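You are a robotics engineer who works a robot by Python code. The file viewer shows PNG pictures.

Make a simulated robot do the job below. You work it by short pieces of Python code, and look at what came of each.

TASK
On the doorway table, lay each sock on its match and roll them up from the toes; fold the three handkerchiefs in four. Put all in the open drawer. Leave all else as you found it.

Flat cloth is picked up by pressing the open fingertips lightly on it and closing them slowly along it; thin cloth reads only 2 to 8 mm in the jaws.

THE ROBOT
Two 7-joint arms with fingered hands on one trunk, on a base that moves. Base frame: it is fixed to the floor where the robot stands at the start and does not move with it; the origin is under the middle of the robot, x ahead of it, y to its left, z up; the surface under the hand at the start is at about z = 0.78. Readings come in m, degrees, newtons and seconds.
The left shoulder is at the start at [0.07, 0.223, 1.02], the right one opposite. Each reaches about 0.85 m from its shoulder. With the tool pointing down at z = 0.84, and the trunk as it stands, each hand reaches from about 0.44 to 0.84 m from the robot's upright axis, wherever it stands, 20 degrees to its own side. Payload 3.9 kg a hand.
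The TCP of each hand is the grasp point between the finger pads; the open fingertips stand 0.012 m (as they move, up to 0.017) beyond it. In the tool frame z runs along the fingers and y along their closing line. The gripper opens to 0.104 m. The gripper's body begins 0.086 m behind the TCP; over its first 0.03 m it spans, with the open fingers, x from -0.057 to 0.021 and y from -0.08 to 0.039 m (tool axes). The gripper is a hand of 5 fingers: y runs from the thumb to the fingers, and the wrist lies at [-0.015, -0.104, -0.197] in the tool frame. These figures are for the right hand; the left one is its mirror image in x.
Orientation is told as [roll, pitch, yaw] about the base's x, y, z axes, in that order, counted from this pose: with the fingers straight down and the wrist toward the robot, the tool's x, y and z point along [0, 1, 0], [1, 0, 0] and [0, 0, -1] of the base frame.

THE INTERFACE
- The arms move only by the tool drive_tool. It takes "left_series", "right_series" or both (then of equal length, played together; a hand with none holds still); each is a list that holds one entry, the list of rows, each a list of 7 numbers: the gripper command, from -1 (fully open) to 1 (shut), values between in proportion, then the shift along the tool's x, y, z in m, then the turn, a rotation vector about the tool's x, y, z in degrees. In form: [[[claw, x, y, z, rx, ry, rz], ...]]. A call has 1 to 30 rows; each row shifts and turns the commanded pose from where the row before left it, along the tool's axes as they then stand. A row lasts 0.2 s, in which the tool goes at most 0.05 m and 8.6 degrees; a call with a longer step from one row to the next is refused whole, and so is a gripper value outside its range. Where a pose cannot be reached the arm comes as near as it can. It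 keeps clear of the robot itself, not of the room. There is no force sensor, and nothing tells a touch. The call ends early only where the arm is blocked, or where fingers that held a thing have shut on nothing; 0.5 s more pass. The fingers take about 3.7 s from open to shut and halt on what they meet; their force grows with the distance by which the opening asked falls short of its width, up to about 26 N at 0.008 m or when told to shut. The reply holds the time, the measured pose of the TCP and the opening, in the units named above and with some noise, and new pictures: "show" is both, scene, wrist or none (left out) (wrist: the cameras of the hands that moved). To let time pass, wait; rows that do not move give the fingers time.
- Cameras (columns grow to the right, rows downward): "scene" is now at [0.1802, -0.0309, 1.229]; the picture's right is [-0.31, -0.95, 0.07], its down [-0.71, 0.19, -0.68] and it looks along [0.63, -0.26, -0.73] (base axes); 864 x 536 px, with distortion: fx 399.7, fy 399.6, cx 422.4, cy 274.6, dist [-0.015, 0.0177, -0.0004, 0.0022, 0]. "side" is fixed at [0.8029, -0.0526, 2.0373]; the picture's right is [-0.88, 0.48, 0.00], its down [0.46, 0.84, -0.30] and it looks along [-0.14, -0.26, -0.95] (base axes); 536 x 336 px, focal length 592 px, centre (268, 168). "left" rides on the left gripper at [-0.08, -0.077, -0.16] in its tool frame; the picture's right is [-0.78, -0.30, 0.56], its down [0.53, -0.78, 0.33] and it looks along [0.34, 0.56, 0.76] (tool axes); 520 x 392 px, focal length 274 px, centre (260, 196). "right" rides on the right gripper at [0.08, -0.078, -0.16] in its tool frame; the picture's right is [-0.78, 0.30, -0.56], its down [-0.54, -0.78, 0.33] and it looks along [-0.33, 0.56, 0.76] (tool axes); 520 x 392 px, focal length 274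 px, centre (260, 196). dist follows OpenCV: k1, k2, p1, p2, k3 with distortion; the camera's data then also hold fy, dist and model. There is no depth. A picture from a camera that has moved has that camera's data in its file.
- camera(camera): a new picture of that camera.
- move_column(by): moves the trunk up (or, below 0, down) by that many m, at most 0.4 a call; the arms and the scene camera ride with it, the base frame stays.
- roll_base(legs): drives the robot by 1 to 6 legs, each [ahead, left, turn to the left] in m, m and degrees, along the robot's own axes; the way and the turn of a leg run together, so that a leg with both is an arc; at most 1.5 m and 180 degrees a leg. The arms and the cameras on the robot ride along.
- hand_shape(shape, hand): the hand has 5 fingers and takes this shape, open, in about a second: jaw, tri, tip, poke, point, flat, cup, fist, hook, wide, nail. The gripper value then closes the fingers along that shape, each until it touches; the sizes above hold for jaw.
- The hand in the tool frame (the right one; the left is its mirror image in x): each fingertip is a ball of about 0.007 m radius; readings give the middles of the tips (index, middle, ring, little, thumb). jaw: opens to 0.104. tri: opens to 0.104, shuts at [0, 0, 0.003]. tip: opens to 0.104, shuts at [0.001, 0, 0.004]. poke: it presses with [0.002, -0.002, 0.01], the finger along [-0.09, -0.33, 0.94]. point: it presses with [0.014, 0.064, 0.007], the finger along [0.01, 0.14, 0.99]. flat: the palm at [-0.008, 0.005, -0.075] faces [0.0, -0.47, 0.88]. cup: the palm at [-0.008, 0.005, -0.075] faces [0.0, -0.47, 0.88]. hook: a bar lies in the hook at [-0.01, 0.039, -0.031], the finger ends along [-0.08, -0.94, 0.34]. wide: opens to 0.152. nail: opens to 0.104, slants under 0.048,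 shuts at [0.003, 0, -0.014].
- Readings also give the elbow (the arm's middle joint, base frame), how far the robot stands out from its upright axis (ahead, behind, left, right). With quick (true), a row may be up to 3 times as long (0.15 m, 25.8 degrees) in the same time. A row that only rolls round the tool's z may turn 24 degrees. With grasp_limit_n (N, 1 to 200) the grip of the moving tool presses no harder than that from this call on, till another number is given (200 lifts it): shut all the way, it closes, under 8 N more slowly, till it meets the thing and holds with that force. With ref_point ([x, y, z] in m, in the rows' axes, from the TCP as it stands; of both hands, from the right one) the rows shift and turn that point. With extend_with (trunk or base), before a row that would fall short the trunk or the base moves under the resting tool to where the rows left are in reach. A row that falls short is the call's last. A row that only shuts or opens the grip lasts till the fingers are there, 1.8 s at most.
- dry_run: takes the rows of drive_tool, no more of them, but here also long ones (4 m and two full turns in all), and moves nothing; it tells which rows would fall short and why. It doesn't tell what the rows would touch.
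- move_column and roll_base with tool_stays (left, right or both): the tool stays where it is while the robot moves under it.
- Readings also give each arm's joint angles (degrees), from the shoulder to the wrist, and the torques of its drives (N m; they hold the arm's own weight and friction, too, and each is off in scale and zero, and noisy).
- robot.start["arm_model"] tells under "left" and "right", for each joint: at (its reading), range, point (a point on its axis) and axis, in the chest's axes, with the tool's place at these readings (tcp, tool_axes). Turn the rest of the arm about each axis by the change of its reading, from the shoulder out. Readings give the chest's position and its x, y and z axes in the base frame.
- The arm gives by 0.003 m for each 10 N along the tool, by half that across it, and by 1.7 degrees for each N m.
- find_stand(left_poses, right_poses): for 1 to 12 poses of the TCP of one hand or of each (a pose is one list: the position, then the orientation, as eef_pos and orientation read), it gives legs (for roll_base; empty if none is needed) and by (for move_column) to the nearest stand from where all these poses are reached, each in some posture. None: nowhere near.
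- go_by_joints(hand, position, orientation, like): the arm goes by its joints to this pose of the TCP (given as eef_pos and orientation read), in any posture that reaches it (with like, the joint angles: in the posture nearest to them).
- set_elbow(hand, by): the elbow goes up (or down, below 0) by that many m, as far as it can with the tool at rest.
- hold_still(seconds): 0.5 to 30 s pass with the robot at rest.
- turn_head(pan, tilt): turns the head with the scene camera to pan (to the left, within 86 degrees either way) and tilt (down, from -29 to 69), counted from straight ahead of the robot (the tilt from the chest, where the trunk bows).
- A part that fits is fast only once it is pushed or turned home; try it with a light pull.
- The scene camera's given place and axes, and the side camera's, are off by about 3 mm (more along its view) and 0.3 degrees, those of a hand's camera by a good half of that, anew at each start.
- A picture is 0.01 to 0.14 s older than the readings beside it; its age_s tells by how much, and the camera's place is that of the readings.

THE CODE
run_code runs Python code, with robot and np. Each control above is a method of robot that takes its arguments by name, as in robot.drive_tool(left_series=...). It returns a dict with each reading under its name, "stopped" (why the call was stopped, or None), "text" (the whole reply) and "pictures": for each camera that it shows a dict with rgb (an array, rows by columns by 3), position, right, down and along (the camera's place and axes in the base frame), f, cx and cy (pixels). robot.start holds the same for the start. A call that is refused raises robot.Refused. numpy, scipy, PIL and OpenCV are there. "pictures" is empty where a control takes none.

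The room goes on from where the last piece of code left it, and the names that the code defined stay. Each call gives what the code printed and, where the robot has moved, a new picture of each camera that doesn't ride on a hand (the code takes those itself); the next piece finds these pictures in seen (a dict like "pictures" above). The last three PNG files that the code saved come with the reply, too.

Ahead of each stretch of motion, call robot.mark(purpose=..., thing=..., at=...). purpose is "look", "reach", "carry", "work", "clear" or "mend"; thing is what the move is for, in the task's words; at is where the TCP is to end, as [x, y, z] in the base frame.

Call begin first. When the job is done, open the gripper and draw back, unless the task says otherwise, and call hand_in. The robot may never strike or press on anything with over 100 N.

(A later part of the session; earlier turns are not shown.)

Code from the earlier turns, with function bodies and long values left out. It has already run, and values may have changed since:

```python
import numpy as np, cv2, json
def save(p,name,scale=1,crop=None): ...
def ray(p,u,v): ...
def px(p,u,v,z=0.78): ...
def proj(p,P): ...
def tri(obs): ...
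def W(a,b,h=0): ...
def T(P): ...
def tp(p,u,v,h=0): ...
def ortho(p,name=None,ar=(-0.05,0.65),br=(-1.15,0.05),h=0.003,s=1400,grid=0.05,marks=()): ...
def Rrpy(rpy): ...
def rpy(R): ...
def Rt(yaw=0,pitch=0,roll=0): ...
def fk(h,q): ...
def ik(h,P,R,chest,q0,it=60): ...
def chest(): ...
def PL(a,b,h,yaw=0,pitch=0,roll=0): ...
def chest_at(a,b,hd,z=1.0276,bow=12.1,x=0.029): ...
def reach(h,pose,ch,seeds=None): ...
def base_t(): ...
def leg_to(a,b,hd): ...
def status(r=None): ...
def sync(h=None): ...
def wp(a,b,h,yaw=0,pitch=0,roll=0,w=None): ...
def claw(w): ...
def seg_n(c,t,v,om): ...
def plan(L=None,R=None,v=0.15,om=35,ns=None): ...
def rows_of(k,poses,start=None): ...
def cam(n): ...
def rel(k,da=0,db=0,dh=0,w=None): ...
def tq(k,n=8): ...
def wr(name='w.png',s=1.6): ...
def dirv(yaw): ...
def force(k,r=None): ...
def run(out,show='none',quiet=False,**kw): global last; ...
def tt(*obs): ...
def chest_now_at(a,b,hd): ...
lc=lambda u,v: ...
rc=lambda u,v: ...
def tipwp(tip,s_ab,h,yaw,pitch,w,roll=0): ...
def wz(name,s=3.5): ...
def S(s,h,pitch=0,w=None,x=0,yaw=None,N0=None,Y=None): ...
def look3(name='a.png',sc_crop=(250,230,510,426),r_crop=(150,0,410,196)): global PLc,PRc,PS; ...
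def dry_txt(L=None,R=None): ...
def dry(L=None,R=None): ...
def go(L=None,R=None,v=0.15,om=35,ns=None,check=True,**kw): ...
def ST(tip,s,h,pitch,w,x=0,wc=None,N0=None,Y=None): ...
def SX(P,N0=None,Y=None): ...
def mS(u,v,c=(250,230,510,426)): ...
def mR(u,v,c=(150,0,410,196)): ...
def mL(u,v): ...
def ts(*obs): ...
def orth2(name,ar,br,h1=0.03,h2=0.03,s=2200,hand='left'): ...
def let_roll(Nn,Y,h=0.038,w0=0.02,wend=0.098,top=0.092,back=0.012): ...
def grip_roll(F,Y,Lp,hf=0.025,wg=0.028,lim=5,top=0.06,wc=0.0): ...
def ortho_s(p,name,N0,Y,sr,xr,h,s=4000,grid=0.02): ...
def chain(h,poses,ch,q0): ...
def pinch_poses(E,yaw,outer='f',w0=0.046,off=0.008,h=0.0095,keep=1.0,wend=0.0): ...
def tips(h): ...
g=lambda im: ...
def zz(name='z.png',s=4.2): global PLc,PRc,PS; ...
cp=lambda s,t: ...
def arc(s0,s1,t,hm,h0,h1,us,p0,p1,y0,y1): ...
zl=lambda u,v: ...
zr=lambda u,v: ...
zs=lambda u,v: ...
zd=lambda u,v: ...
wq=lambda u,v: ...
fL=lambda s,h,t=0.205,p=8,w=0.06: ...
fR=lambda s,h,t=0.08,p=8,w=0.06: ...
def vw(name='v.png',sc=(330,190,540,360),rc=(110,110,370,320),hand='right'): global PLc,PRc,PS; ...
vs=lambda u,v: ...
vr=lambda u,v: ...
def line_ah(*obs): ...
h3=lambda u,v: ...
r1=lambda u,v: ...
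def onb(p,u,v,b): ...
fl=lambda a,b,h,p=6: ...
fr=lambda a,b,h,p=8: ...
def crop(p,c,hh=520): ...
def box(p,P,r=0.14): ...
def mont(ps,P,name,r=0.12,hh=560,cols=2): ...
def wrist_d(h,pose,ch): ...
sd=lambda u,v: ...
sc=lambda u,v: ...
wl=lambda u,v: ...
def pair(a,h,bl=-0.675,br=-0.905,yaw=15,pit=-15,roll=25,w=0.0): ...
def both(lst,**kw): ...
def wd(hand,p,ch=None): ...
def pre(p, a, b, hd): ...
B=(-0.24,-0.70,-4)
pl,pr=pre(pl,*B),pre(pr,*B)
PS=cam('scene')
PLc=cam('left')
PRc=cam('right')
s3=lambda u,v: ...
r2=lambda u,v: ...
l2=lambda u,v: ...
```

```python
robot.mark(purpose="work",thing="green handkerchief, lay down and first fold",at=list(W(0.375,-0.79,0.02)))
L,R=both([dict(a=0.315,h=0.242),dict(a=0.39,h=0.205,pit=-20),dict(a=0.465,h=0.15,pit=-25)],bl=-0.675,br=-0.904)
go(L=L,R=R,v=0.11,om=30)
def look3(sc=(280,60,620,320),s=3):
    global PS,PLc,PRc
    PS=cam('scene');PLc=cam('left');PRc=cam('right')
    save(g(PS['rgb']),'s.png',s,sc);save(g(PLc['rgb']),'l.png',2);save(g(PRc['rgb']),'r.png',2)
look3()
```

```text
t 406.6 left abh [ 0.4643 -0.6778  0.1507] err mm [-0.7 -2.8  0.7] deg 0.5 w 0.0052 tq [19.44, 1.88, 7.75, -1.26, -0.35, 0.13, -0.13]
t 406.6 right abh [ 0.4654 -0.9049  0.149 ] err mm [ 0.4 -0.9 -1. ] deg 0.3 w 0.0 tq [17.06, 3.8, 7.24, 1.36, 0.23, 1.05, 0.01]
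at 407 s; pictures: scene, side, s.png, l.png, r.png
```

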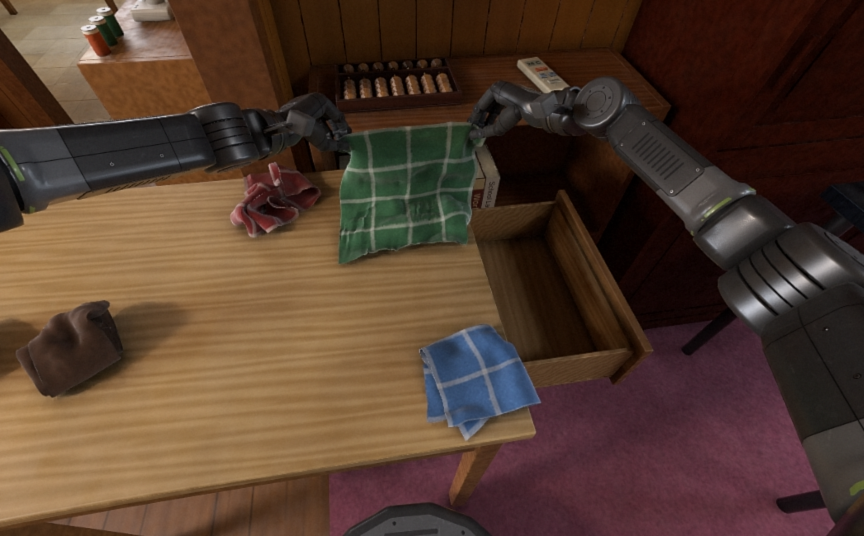

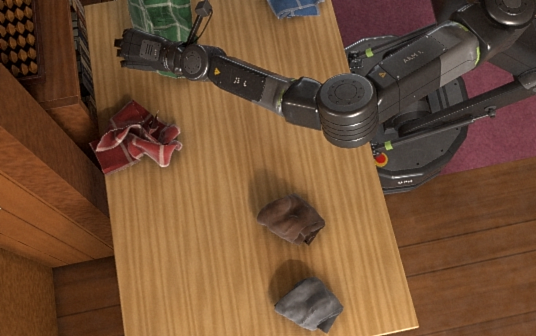

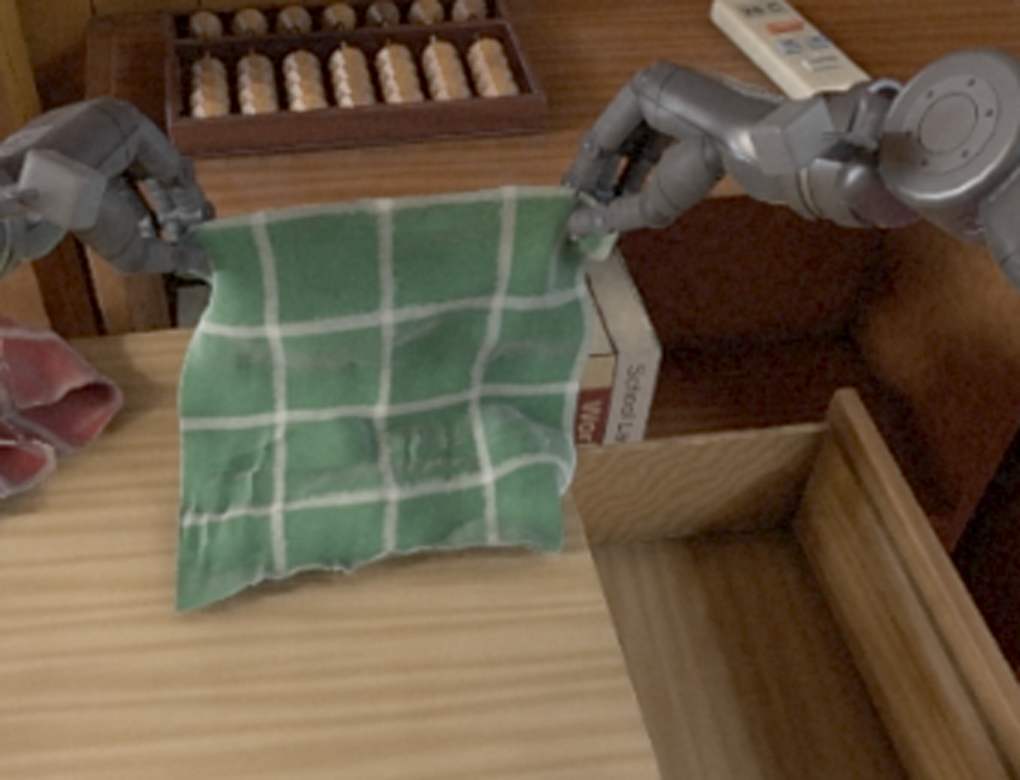

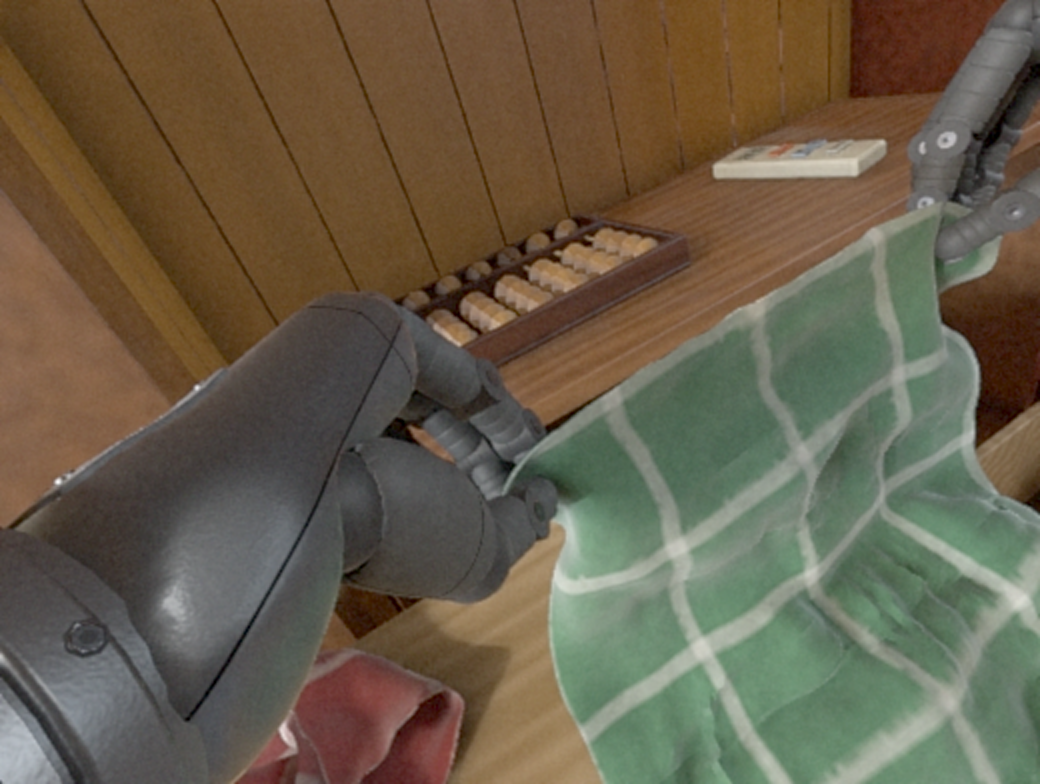

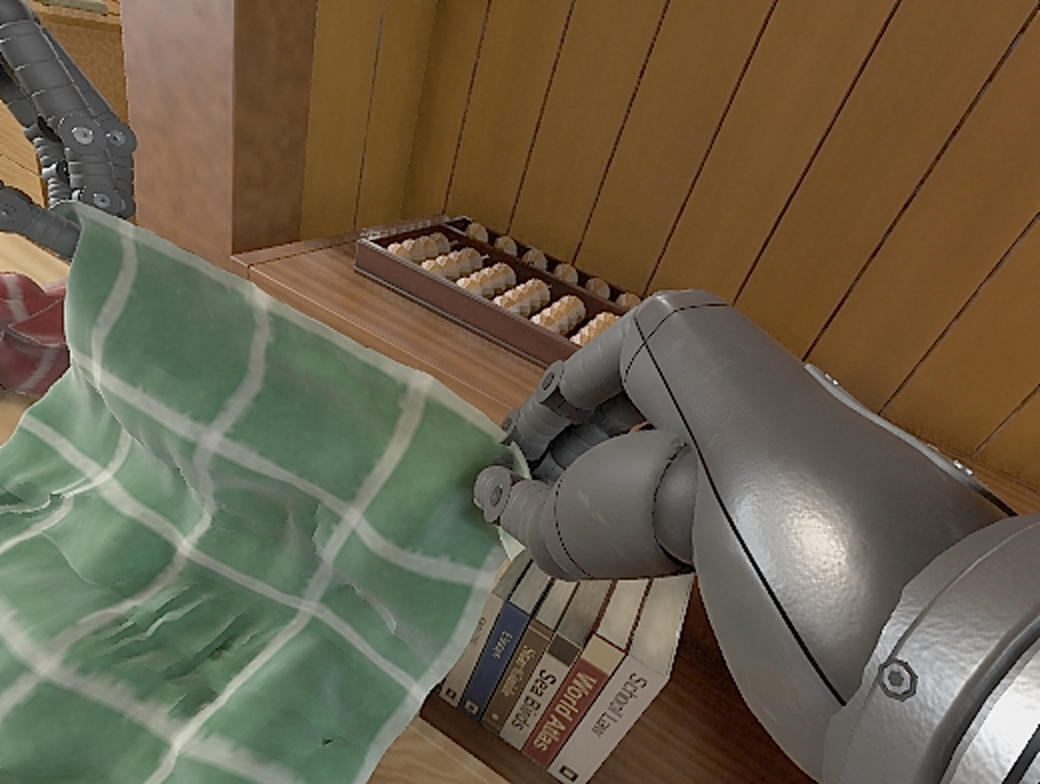

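```python
s3=lambda u,v:(PS,280+u/3,60+v/3)
for n,(u,v) in dict(BL=(177,611),b1=(280,573),b2=(388,552),b3=(493,545),BR=(560,552),L3=(182,520),x31=(277,510),x32=(390,490),x33=(487,475),R3=(565,462)).items():
    print(n,np.round(tp(*s3(u,v),0.005),3))
print('x21');tt(s3(280,418),l2(700,650),r2(110,470))
print('x22');tt(s3(382,408),l2(812,580),r2(187,548))
print('x23');tt(s3(478,395),l2(885,497),r2(312,605))
print('x32');tt(s3(390,490),l2(950,700),r2(48,668))
print('x33');tt(s3(487,475),l2(1022,603),r2(180,748))
print('R2');tt(s3(577,387),l2(972,440),r2(420,705))
print('L2');tt(s3(181,425),l2(583,735))
print('t2');tt(s3(386,199),l2(760,302),r2(260,290))
PS=cam('scene');PSd=cam('side')
save(g(PS['rgb']),'s.png',7,(390,180,500,270));save(g(PSd['rgb']),'sd.png',6,(110,0,230,90))
```

```text
BL [ 0.33  -0.641  0.005]
b1 [ 0.351 -0.704  0.005]
b2 [ 0.358 -0.771  0.005]
b3 [ 0.354 -0.836  0.005]
BR [ 0.343 -0.876  0.005]
L3 [ 0.404 -0.646  0.005]
x31 [ 0.404 -0.706  0.005]
x32 [ 0.411 -0.78   0.005]
x33 [ 0.416 -0.844  0.005]
R3 [ 0.42  -0.897  0.005]
x21
[ 0.4427 -0.7161  0.0471] [1.1 3.1 3.1]
x22
[ 0.4372 -0.779   0.0478] [2.8 3.  1.1]
x23
[ 0.4484 -0.8424  0.0448] [0.3 2.2 2.4]
x32
[ 0.3787 -0.7786  0.0343] [3.7 2.2 2.6]
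x33
[ 0.3867 -0.8392  0.0306] [2.8 2.2 2. ]
R2
[ 0.445  -0.9068  0.0432] [2.1 1.6 0.9]
L2
[ 0.4359 -0.6551  0.0555] [0.6 0.6]
t2
[ 0.4649 -0.788   0.1762] [2.  1.6 0.4]
at 407 s; pictures: s.png, sd.png
```

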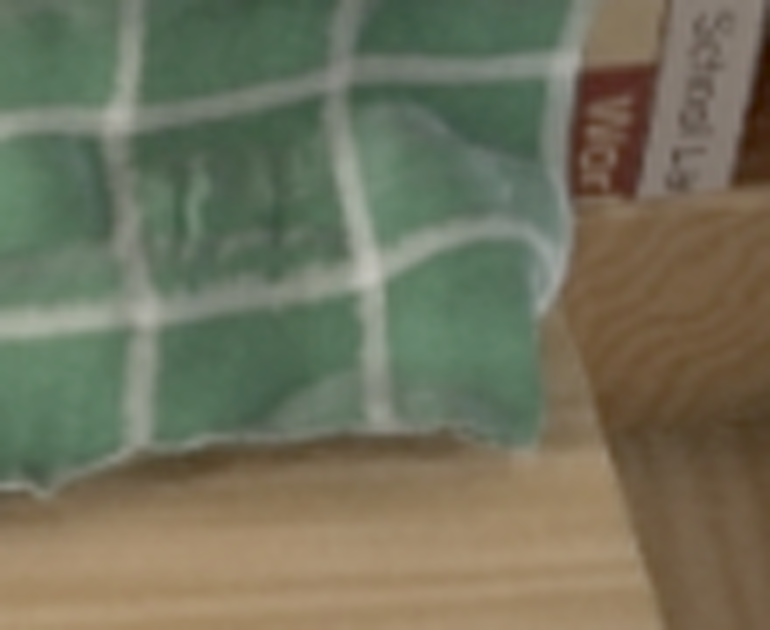

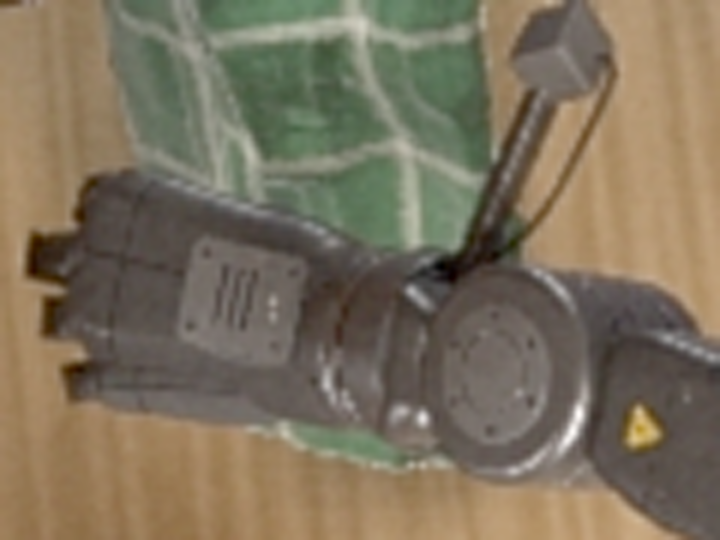

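```python
L,R=both([dict(a=0.49,h=0.155,pit=-28)],bl=-0.72,br=-0.949)
go(L=L,R=R,v=0.08,om=30)
look3(sc=(300,100,580,300),s=4)
```

```text
t 408.3 left abh [ 0.4898 -0.7234  0.1562] err mm [-0.2 -3.4  1.2] deg 0.3 w 0.0052 tq [21.08, 1.89, 7.27, -1.13, -0.39, 0.3, -0.14]
t 408.3 right abh [ 0.4901 -0.95    0.154 ] err mm [ 0.1 -1.  -1. ] deg 0.2 w 0.0 tq [18.05, 4.33, 5.38, 2.75, 0.33, 0.98, 0.05]
at 408 s; pictures: scene, side, s.png, l.png, r.png
```

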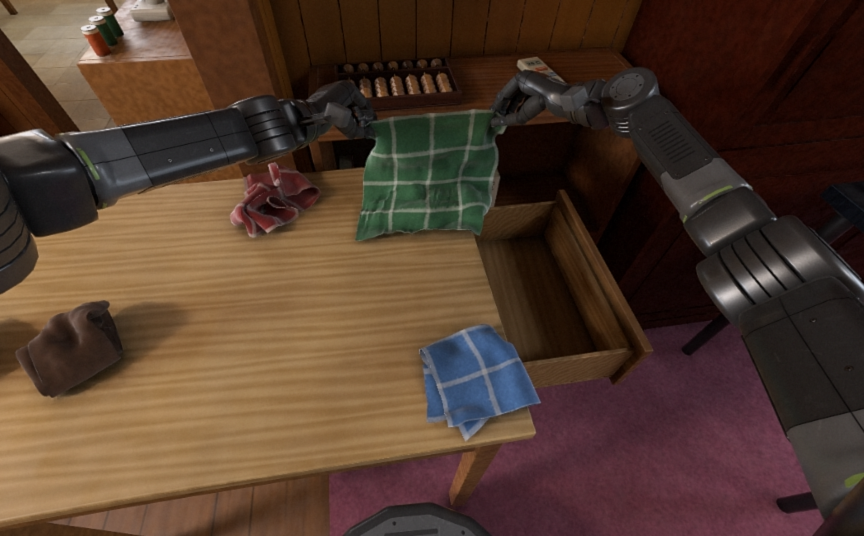

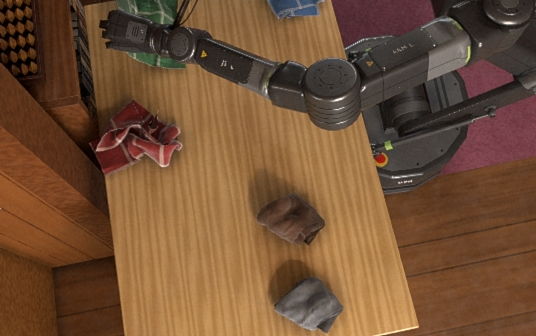

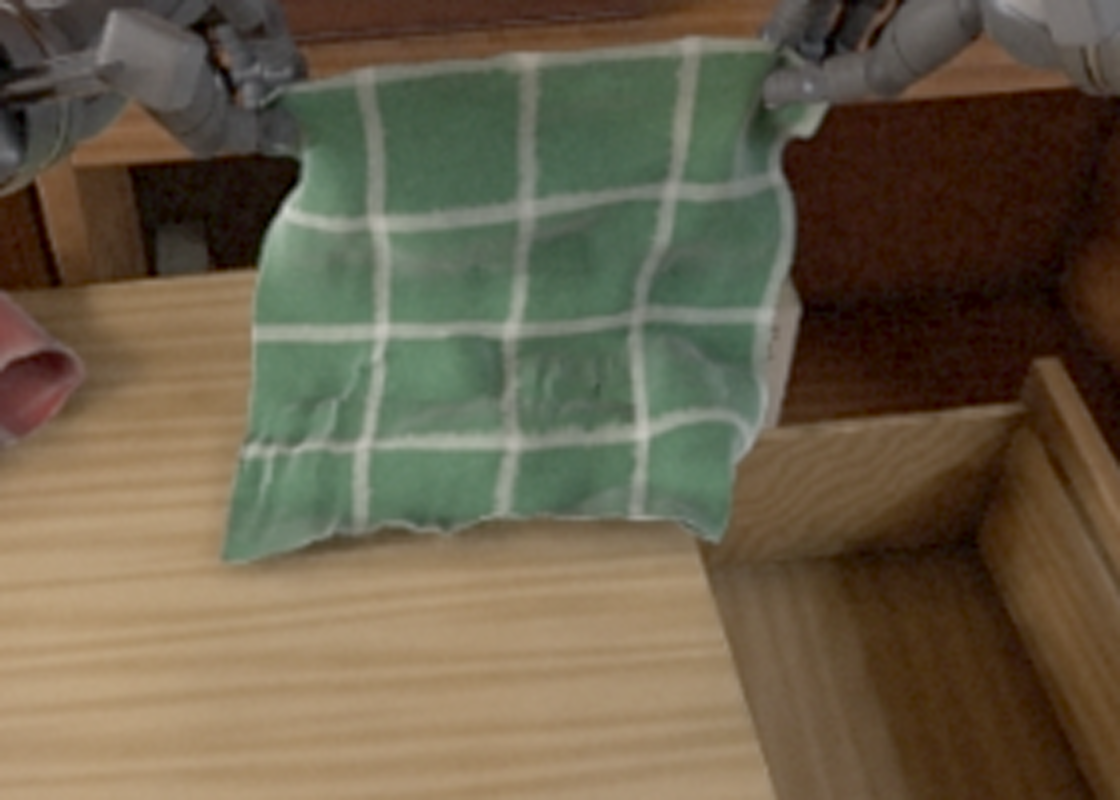

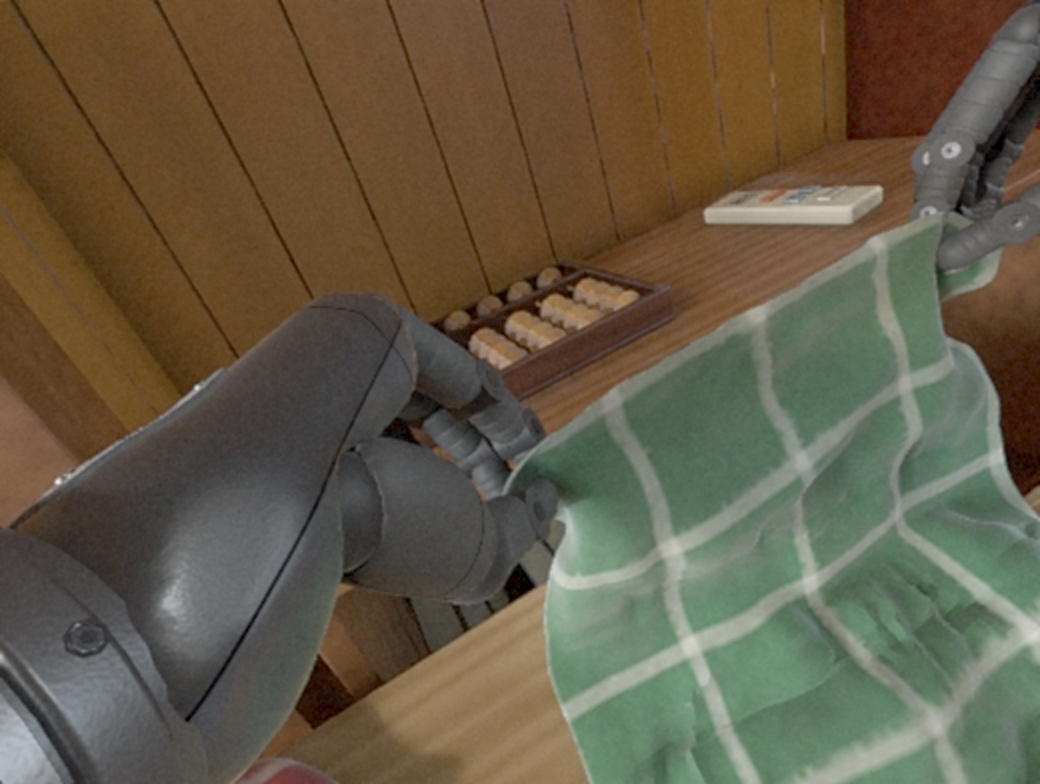

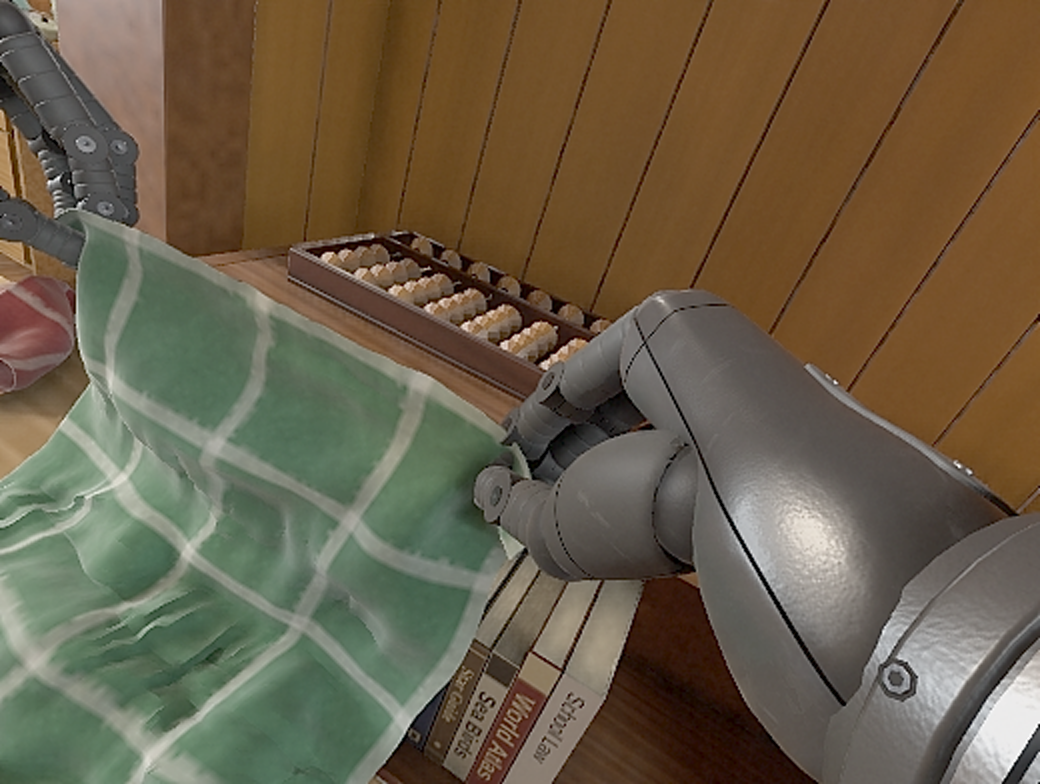

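```python
s4=lambda u,v:(PS,300+u/4,100+v/4)
for n,(u,v,h) in dict(BL=(222,562,0.004),b1=(360,530,0.012),b2=(503,517,0.018),b3=(637,517,0.02),BR=(718,541,0.005),L3=(242,452,0.02)).items():
    print(n,np.round(tp(*s4(u,v),h),3))
print('x21');tt(s4(380,331),l2(690,645),r2(115,475))
print('x22');tt(s4(512,329),l2(808,583),r2(187,553))
print('x23');tt(s4(638,317),l2(900,515),r2(302,623))
print('x32');tt(s4(512,440),l2(935,722),r2(35,660))
print('x33');tt(s4(640,433),l2(1030,635),r2(155,752))
PSd=cam('side');save(g(PSd['rgb']),'sd.png',6,(100,0,230,90))
print(tt(s4(222,562),(PSd,186,67.5)))
```

```text
BL [ 0.383 -0.674  0.004]
b1 [ 0.386 -0.739  0.012]
b2 [ 0.379 -0.805  0.018]
b3 [ 0.368 -0.866  0.02 ]
BR [ 0.361 -0.905  0.005]
L3 [ 0.438 -0.688  0.02 ]
x21
[ 0.4757 -0.7615  0.0534] [1.1 1.2 0.8]
x22
[ 0.4674 -0.8237  0.0522] [1.4 0.9 0.8]
x23
[ 0.4711 -0.8873  0.0494] [1.2 2.6 1.7]
x32
[ 0.409  -0.8159  0.0356] [1.9 1.5 1.2]
x33
[ 0.4114 -0.8773  0.0305] [0.8 2.1 1.9]
[ 0.3754 -0.6732  0.0108] [1.2 1.2]
[ 0.37544999 -0.6731572   0.01077087]
at 408 s; pictures: sd.png
```

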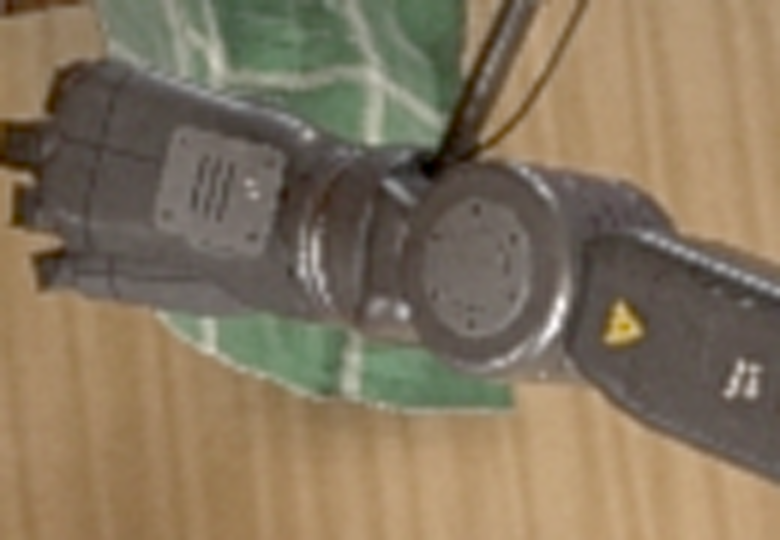

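```python
L,R=both([dict(a=0.503,h=0.118,pit=-30,bl=-0.69,br=-0.919),dict(a=0.455,h=0.103,pit=-33,roll=22,bl=-0.686,br=-0.915),dict(a=0.42,h=0.068,pit=-35,roll=20,bl=-0.686,br=-0.915)])
go(L=L,R=R,v=0.09,om=30)
look3(sc=(300,120,580,320),s=4)
```

```text
t 410.7 left abh [ 0.4203 -0.6878  0.0688] err mm [ 0.3 -1.8  0.8] deg 0.3 w 0.0052 tq [16.96, 2.97, 8.13, 3.21, -0.54, 0.22, -0.11]
t 410.7 right abh [ 0.4206 -0.9158  0.0676] err mm [ 0.6 -0.8 -0.4] deg 0.3 w 0.0 tq [14.46, 5.27, 7.91, 2.03, 0.21, 0.98, -0.06]
at 411 s; pictures: scene, side, s.png, l.png, r.png
```

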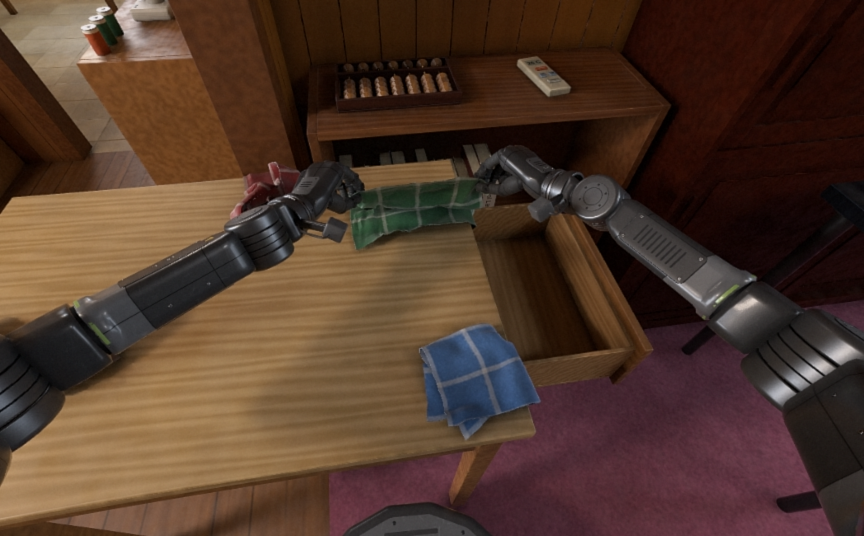

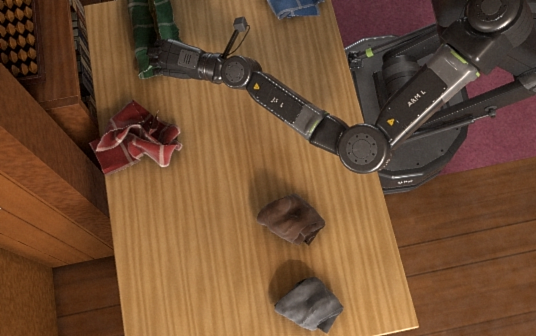

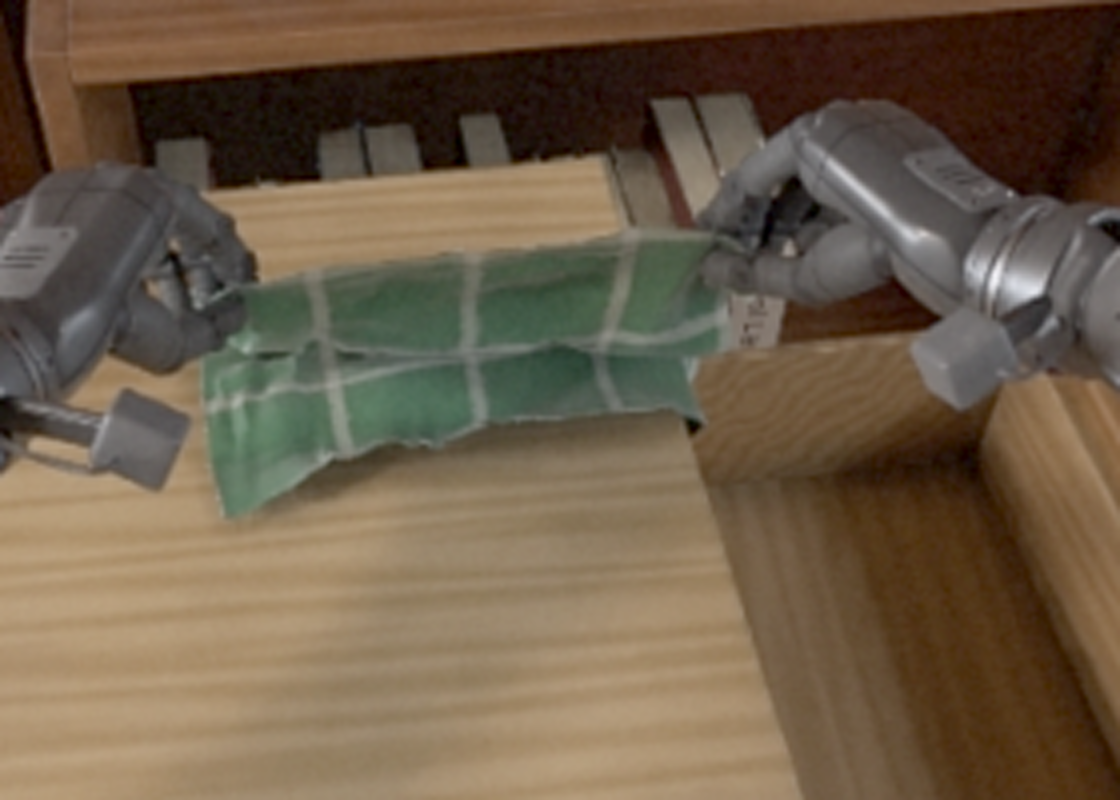

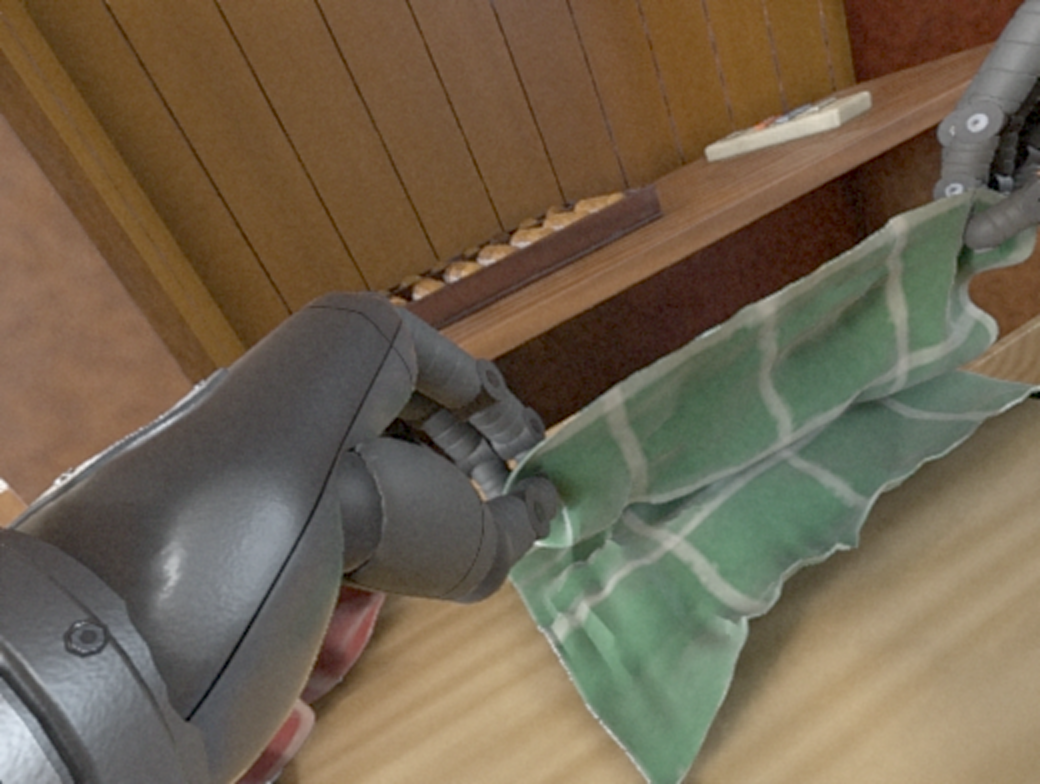

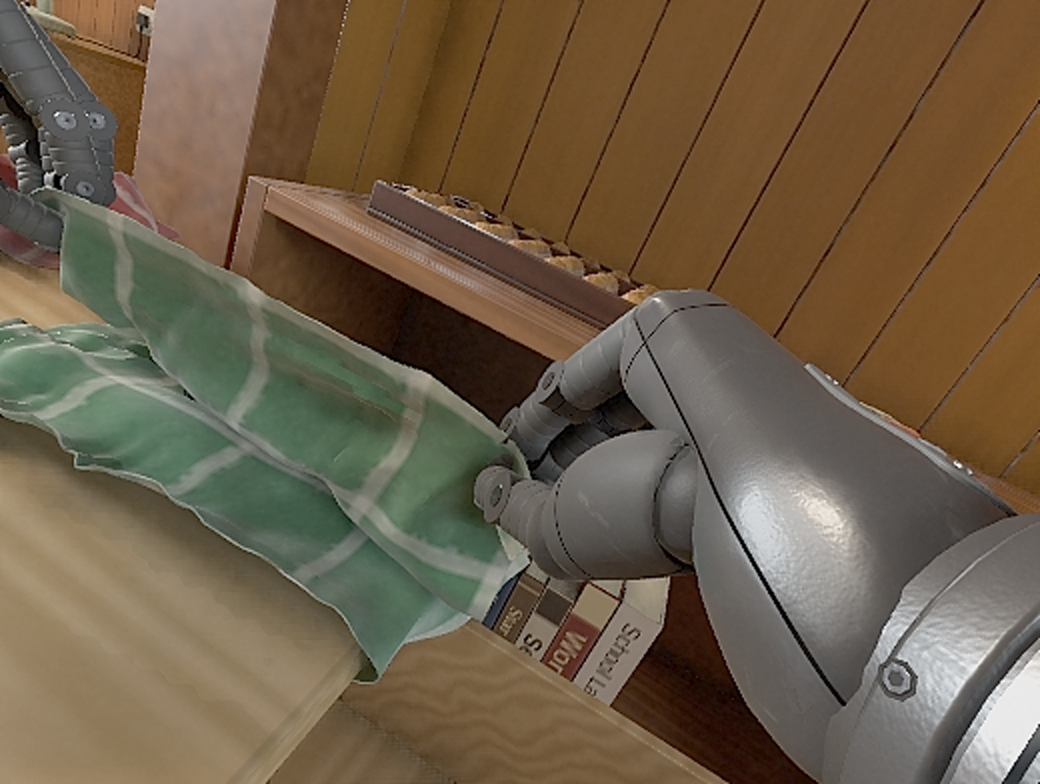

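```python
s4=lambda u,v:(PS,300+u/4,120+v/4)
print('BL');tt(s4(226,517),l2(665,792))
print('b1');tt(s4(347,457),l2(762,612),r2(38,418))
print('b2');tt(s4(480,424),l2(865,503),r2(173,495))
print('b3');tt(s4(620,411),l2(985,420),r2(297,582))
print('BR');tt(s4(703,422),r2(378,680),l2(1040,390))
print('t2');tt(s4(470,253),l2(768,300),r2(250,282))
print('x12');tt(s4(468,352),l2(788,440),r2(232,425))
print('x13');tt(s4(608,340),l2(900,375),r2(360,505))
print('L3');tt(s4(207,408),l2(553,635))
PSd=cam('side');save(g(PSd['rgb']),'sd.png',6,(100,0,230,100))
for u,v in ((139,78),(133,40),(128,5)): print(tp(PSd,u,v,0.015))
```

```text
BL
[ 0.345  -0.6755  0.0201] [0.4 0.4]
b1
[ 0.3862 -0.7357  0.0063] [3.3 4.7 4.1]
b2
[ 0.3962 -0.7995  0.0064] [2.6 2.4 1.3]
b3
[ 0.3931 -0.8644  0.0092] [0.7 1.  0.3]
BR
[ 0.395  -0.9067 -0.0046] [0.8 3.3 4.1]
t2
[ 0.4162 -0.7964  0.0933] [1.7 1.7 0.2]
x12
[ 0.424  -0.7963  0.0276] [1.4 1.2 0.3]
x13
[ 0.4258 -0.8631  0.0247] [1.4 2.2 1.3]
L3
[ 0.3982 -0.6713  0.0339] [1.4 1.4]
[ 0.4853 -0.6646  0.015 ]
[ 0.486  -0.7655  0.015 ]
[ 0.4855 -0.8621  0.015 ]
at 411 s; pictures: sd.png
```

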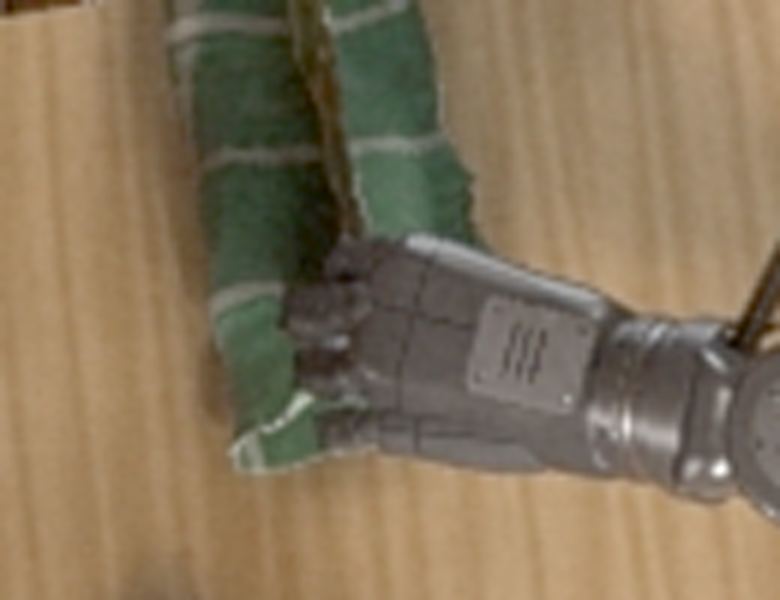

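```python
L,R=both([dict(a=0.397,h=0.052,pit=-38,roll=18),dict(a=0.383,h=0.027,pit=-40,roll=15)],bl=-0.688,br=-0.917)
go(L=L,R=R,v=0.07,om=30)
look3(sc=(300,120,580,320),s=4)
PSd=cam('side');save(g(PSd['rgb']),'sd.png',6,(100,0,230,100))
```

```text
t 413.9 left abh [ 0.3827 -0.6893  0.0269] err mm [-0.3 -1.3 -0.1] deg 0.5 w 0.0052 tq [15.21, 3.67, 7.55, 5.33, -0.62, 0.0, -0.1]
t 413.9 right abh [ 0.3827 -0.9179  0.0259] err mm [-0.3 -0.9 -1.1] deg 0.2 w 0.0 tq [13.54, 6.64, 7.29, 2.49, 0.09, 1.1, -0.03]
at 414 s; pictures: scene, side, l.png, r.png, sd.png
```

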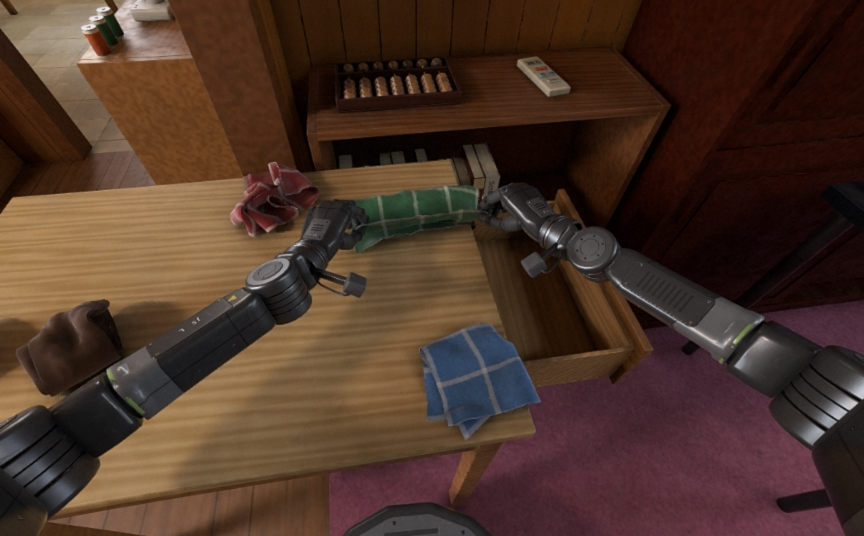

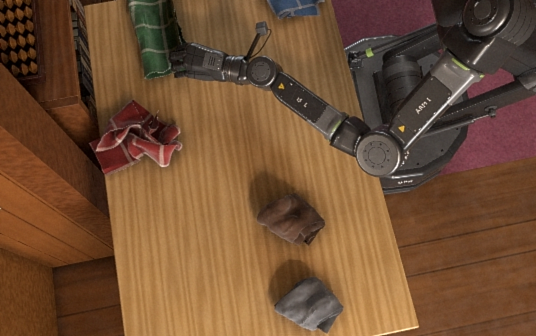

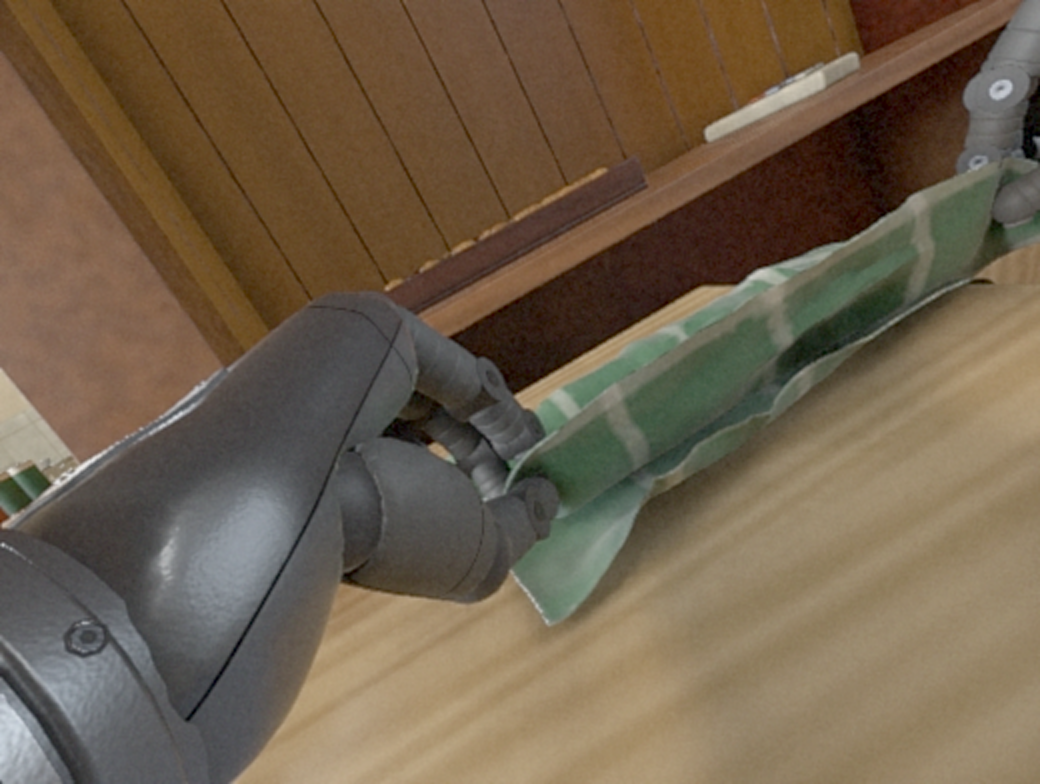

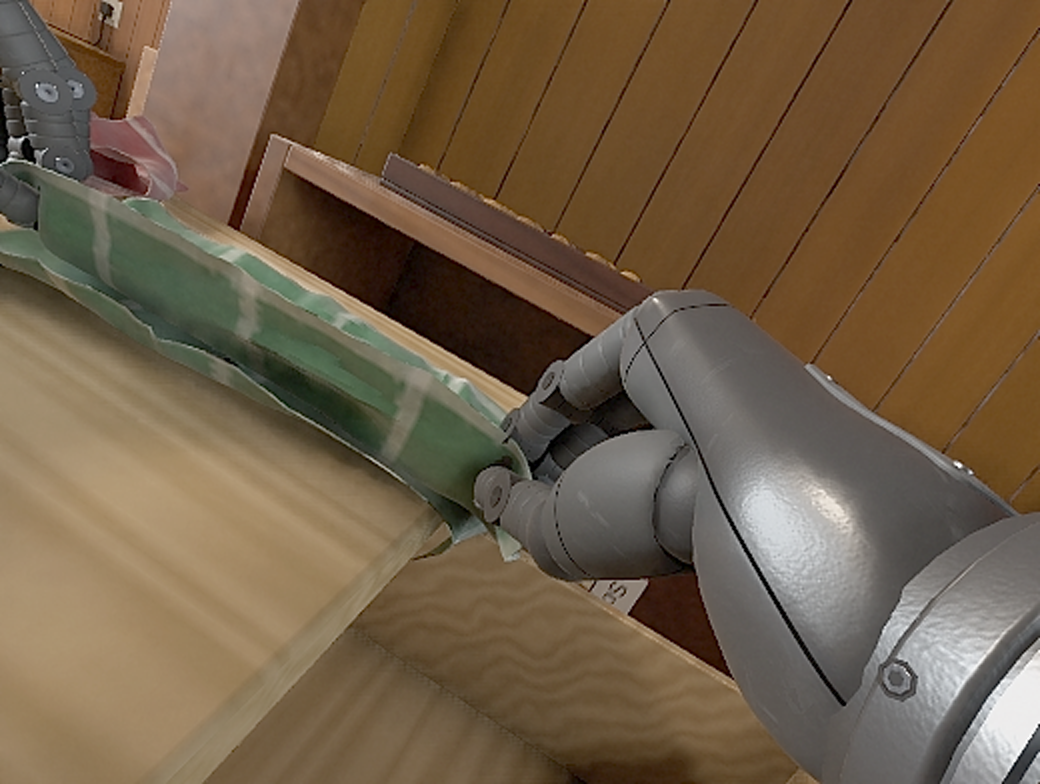

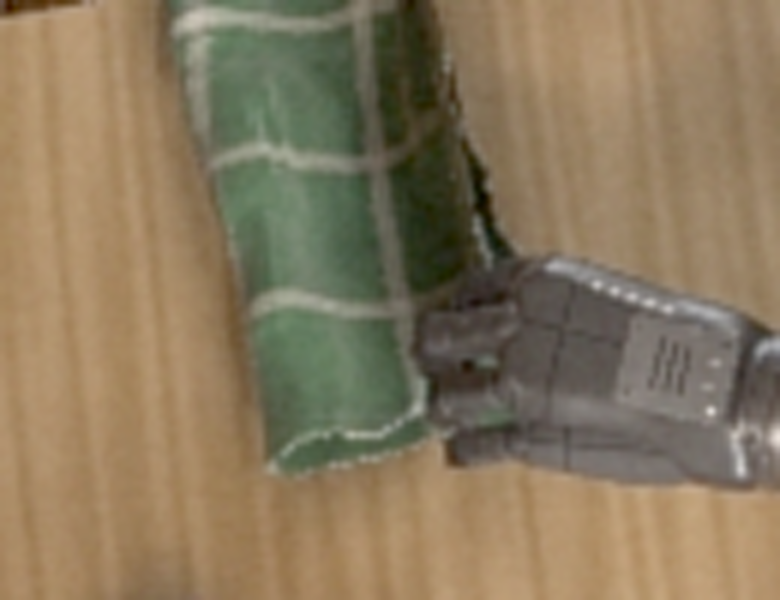

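```python
robot.mark(purpose="clear",thing="green handkerchief",at=list(W(0.33,-0.62,0.08)))
go(L=[wp(0.383,-0.688,0.031,-15,-40,-15,0.028)],R=[wp(0.383,-0.917,0.031,15,-40,15,0.028)],v=0.05)
go(L=[wp(0.352,-0.655,0.034,-15,-38,-15,0.035),wp(0.31,-0.61,0.09,-20,-25,-10,0.05)],
   R=[wp(0.352,-0.95,0.034,15,-38,15,0.035),wp(0.345,-0.995,0.075,35,-35,10,0.05)],v=0.12)
look3(sc=(300,120,580,320),s=4)
PSd=cam('side');save(g(PSd['rgb']),'sd.png',6,(100,0,230,100))
save(g(PS['rgb']),'s.png',4,(300,120,580,320))
```

```text
t 416.3 left abh [ 0.3825 -0.6889  0.031 ] err mm [-0.5 -0.9  0. ] deg 0.1 w 0.028 tq [15.1, 1.92, 6.97, 6.05, -0.58, 0.51, -0.03]
t 416.3 right abh [ 0.3828 -0.9183  0.0308] err mm [-0.2 -1.3 -0.2] deg 0.2 w 0.0268 tq [13.35, 4.1, 6.85, 3.06, 0.07, 0.76, 0.08]
t 418.2 left abh [ 0.31   -0.6108  0.0893] err mm [ 0.  -0.8 -0.7] deg 0.1 w 0.0488 tq [13.52, 2.79, 8.27, 3.6, -0.67, 0.7, -0.02]
t 418.2 right abh [ 0.3445 -0.996   0.0753] err mm [-0.5 -1.   0.3] deg 0.2 w 0.048 tq [12.82, 6.77, 6.64, 3.75, 0.68, 0.5, 0.09]
at 418 s; pictures: scene, side, r.png, sd.png, s.png
```

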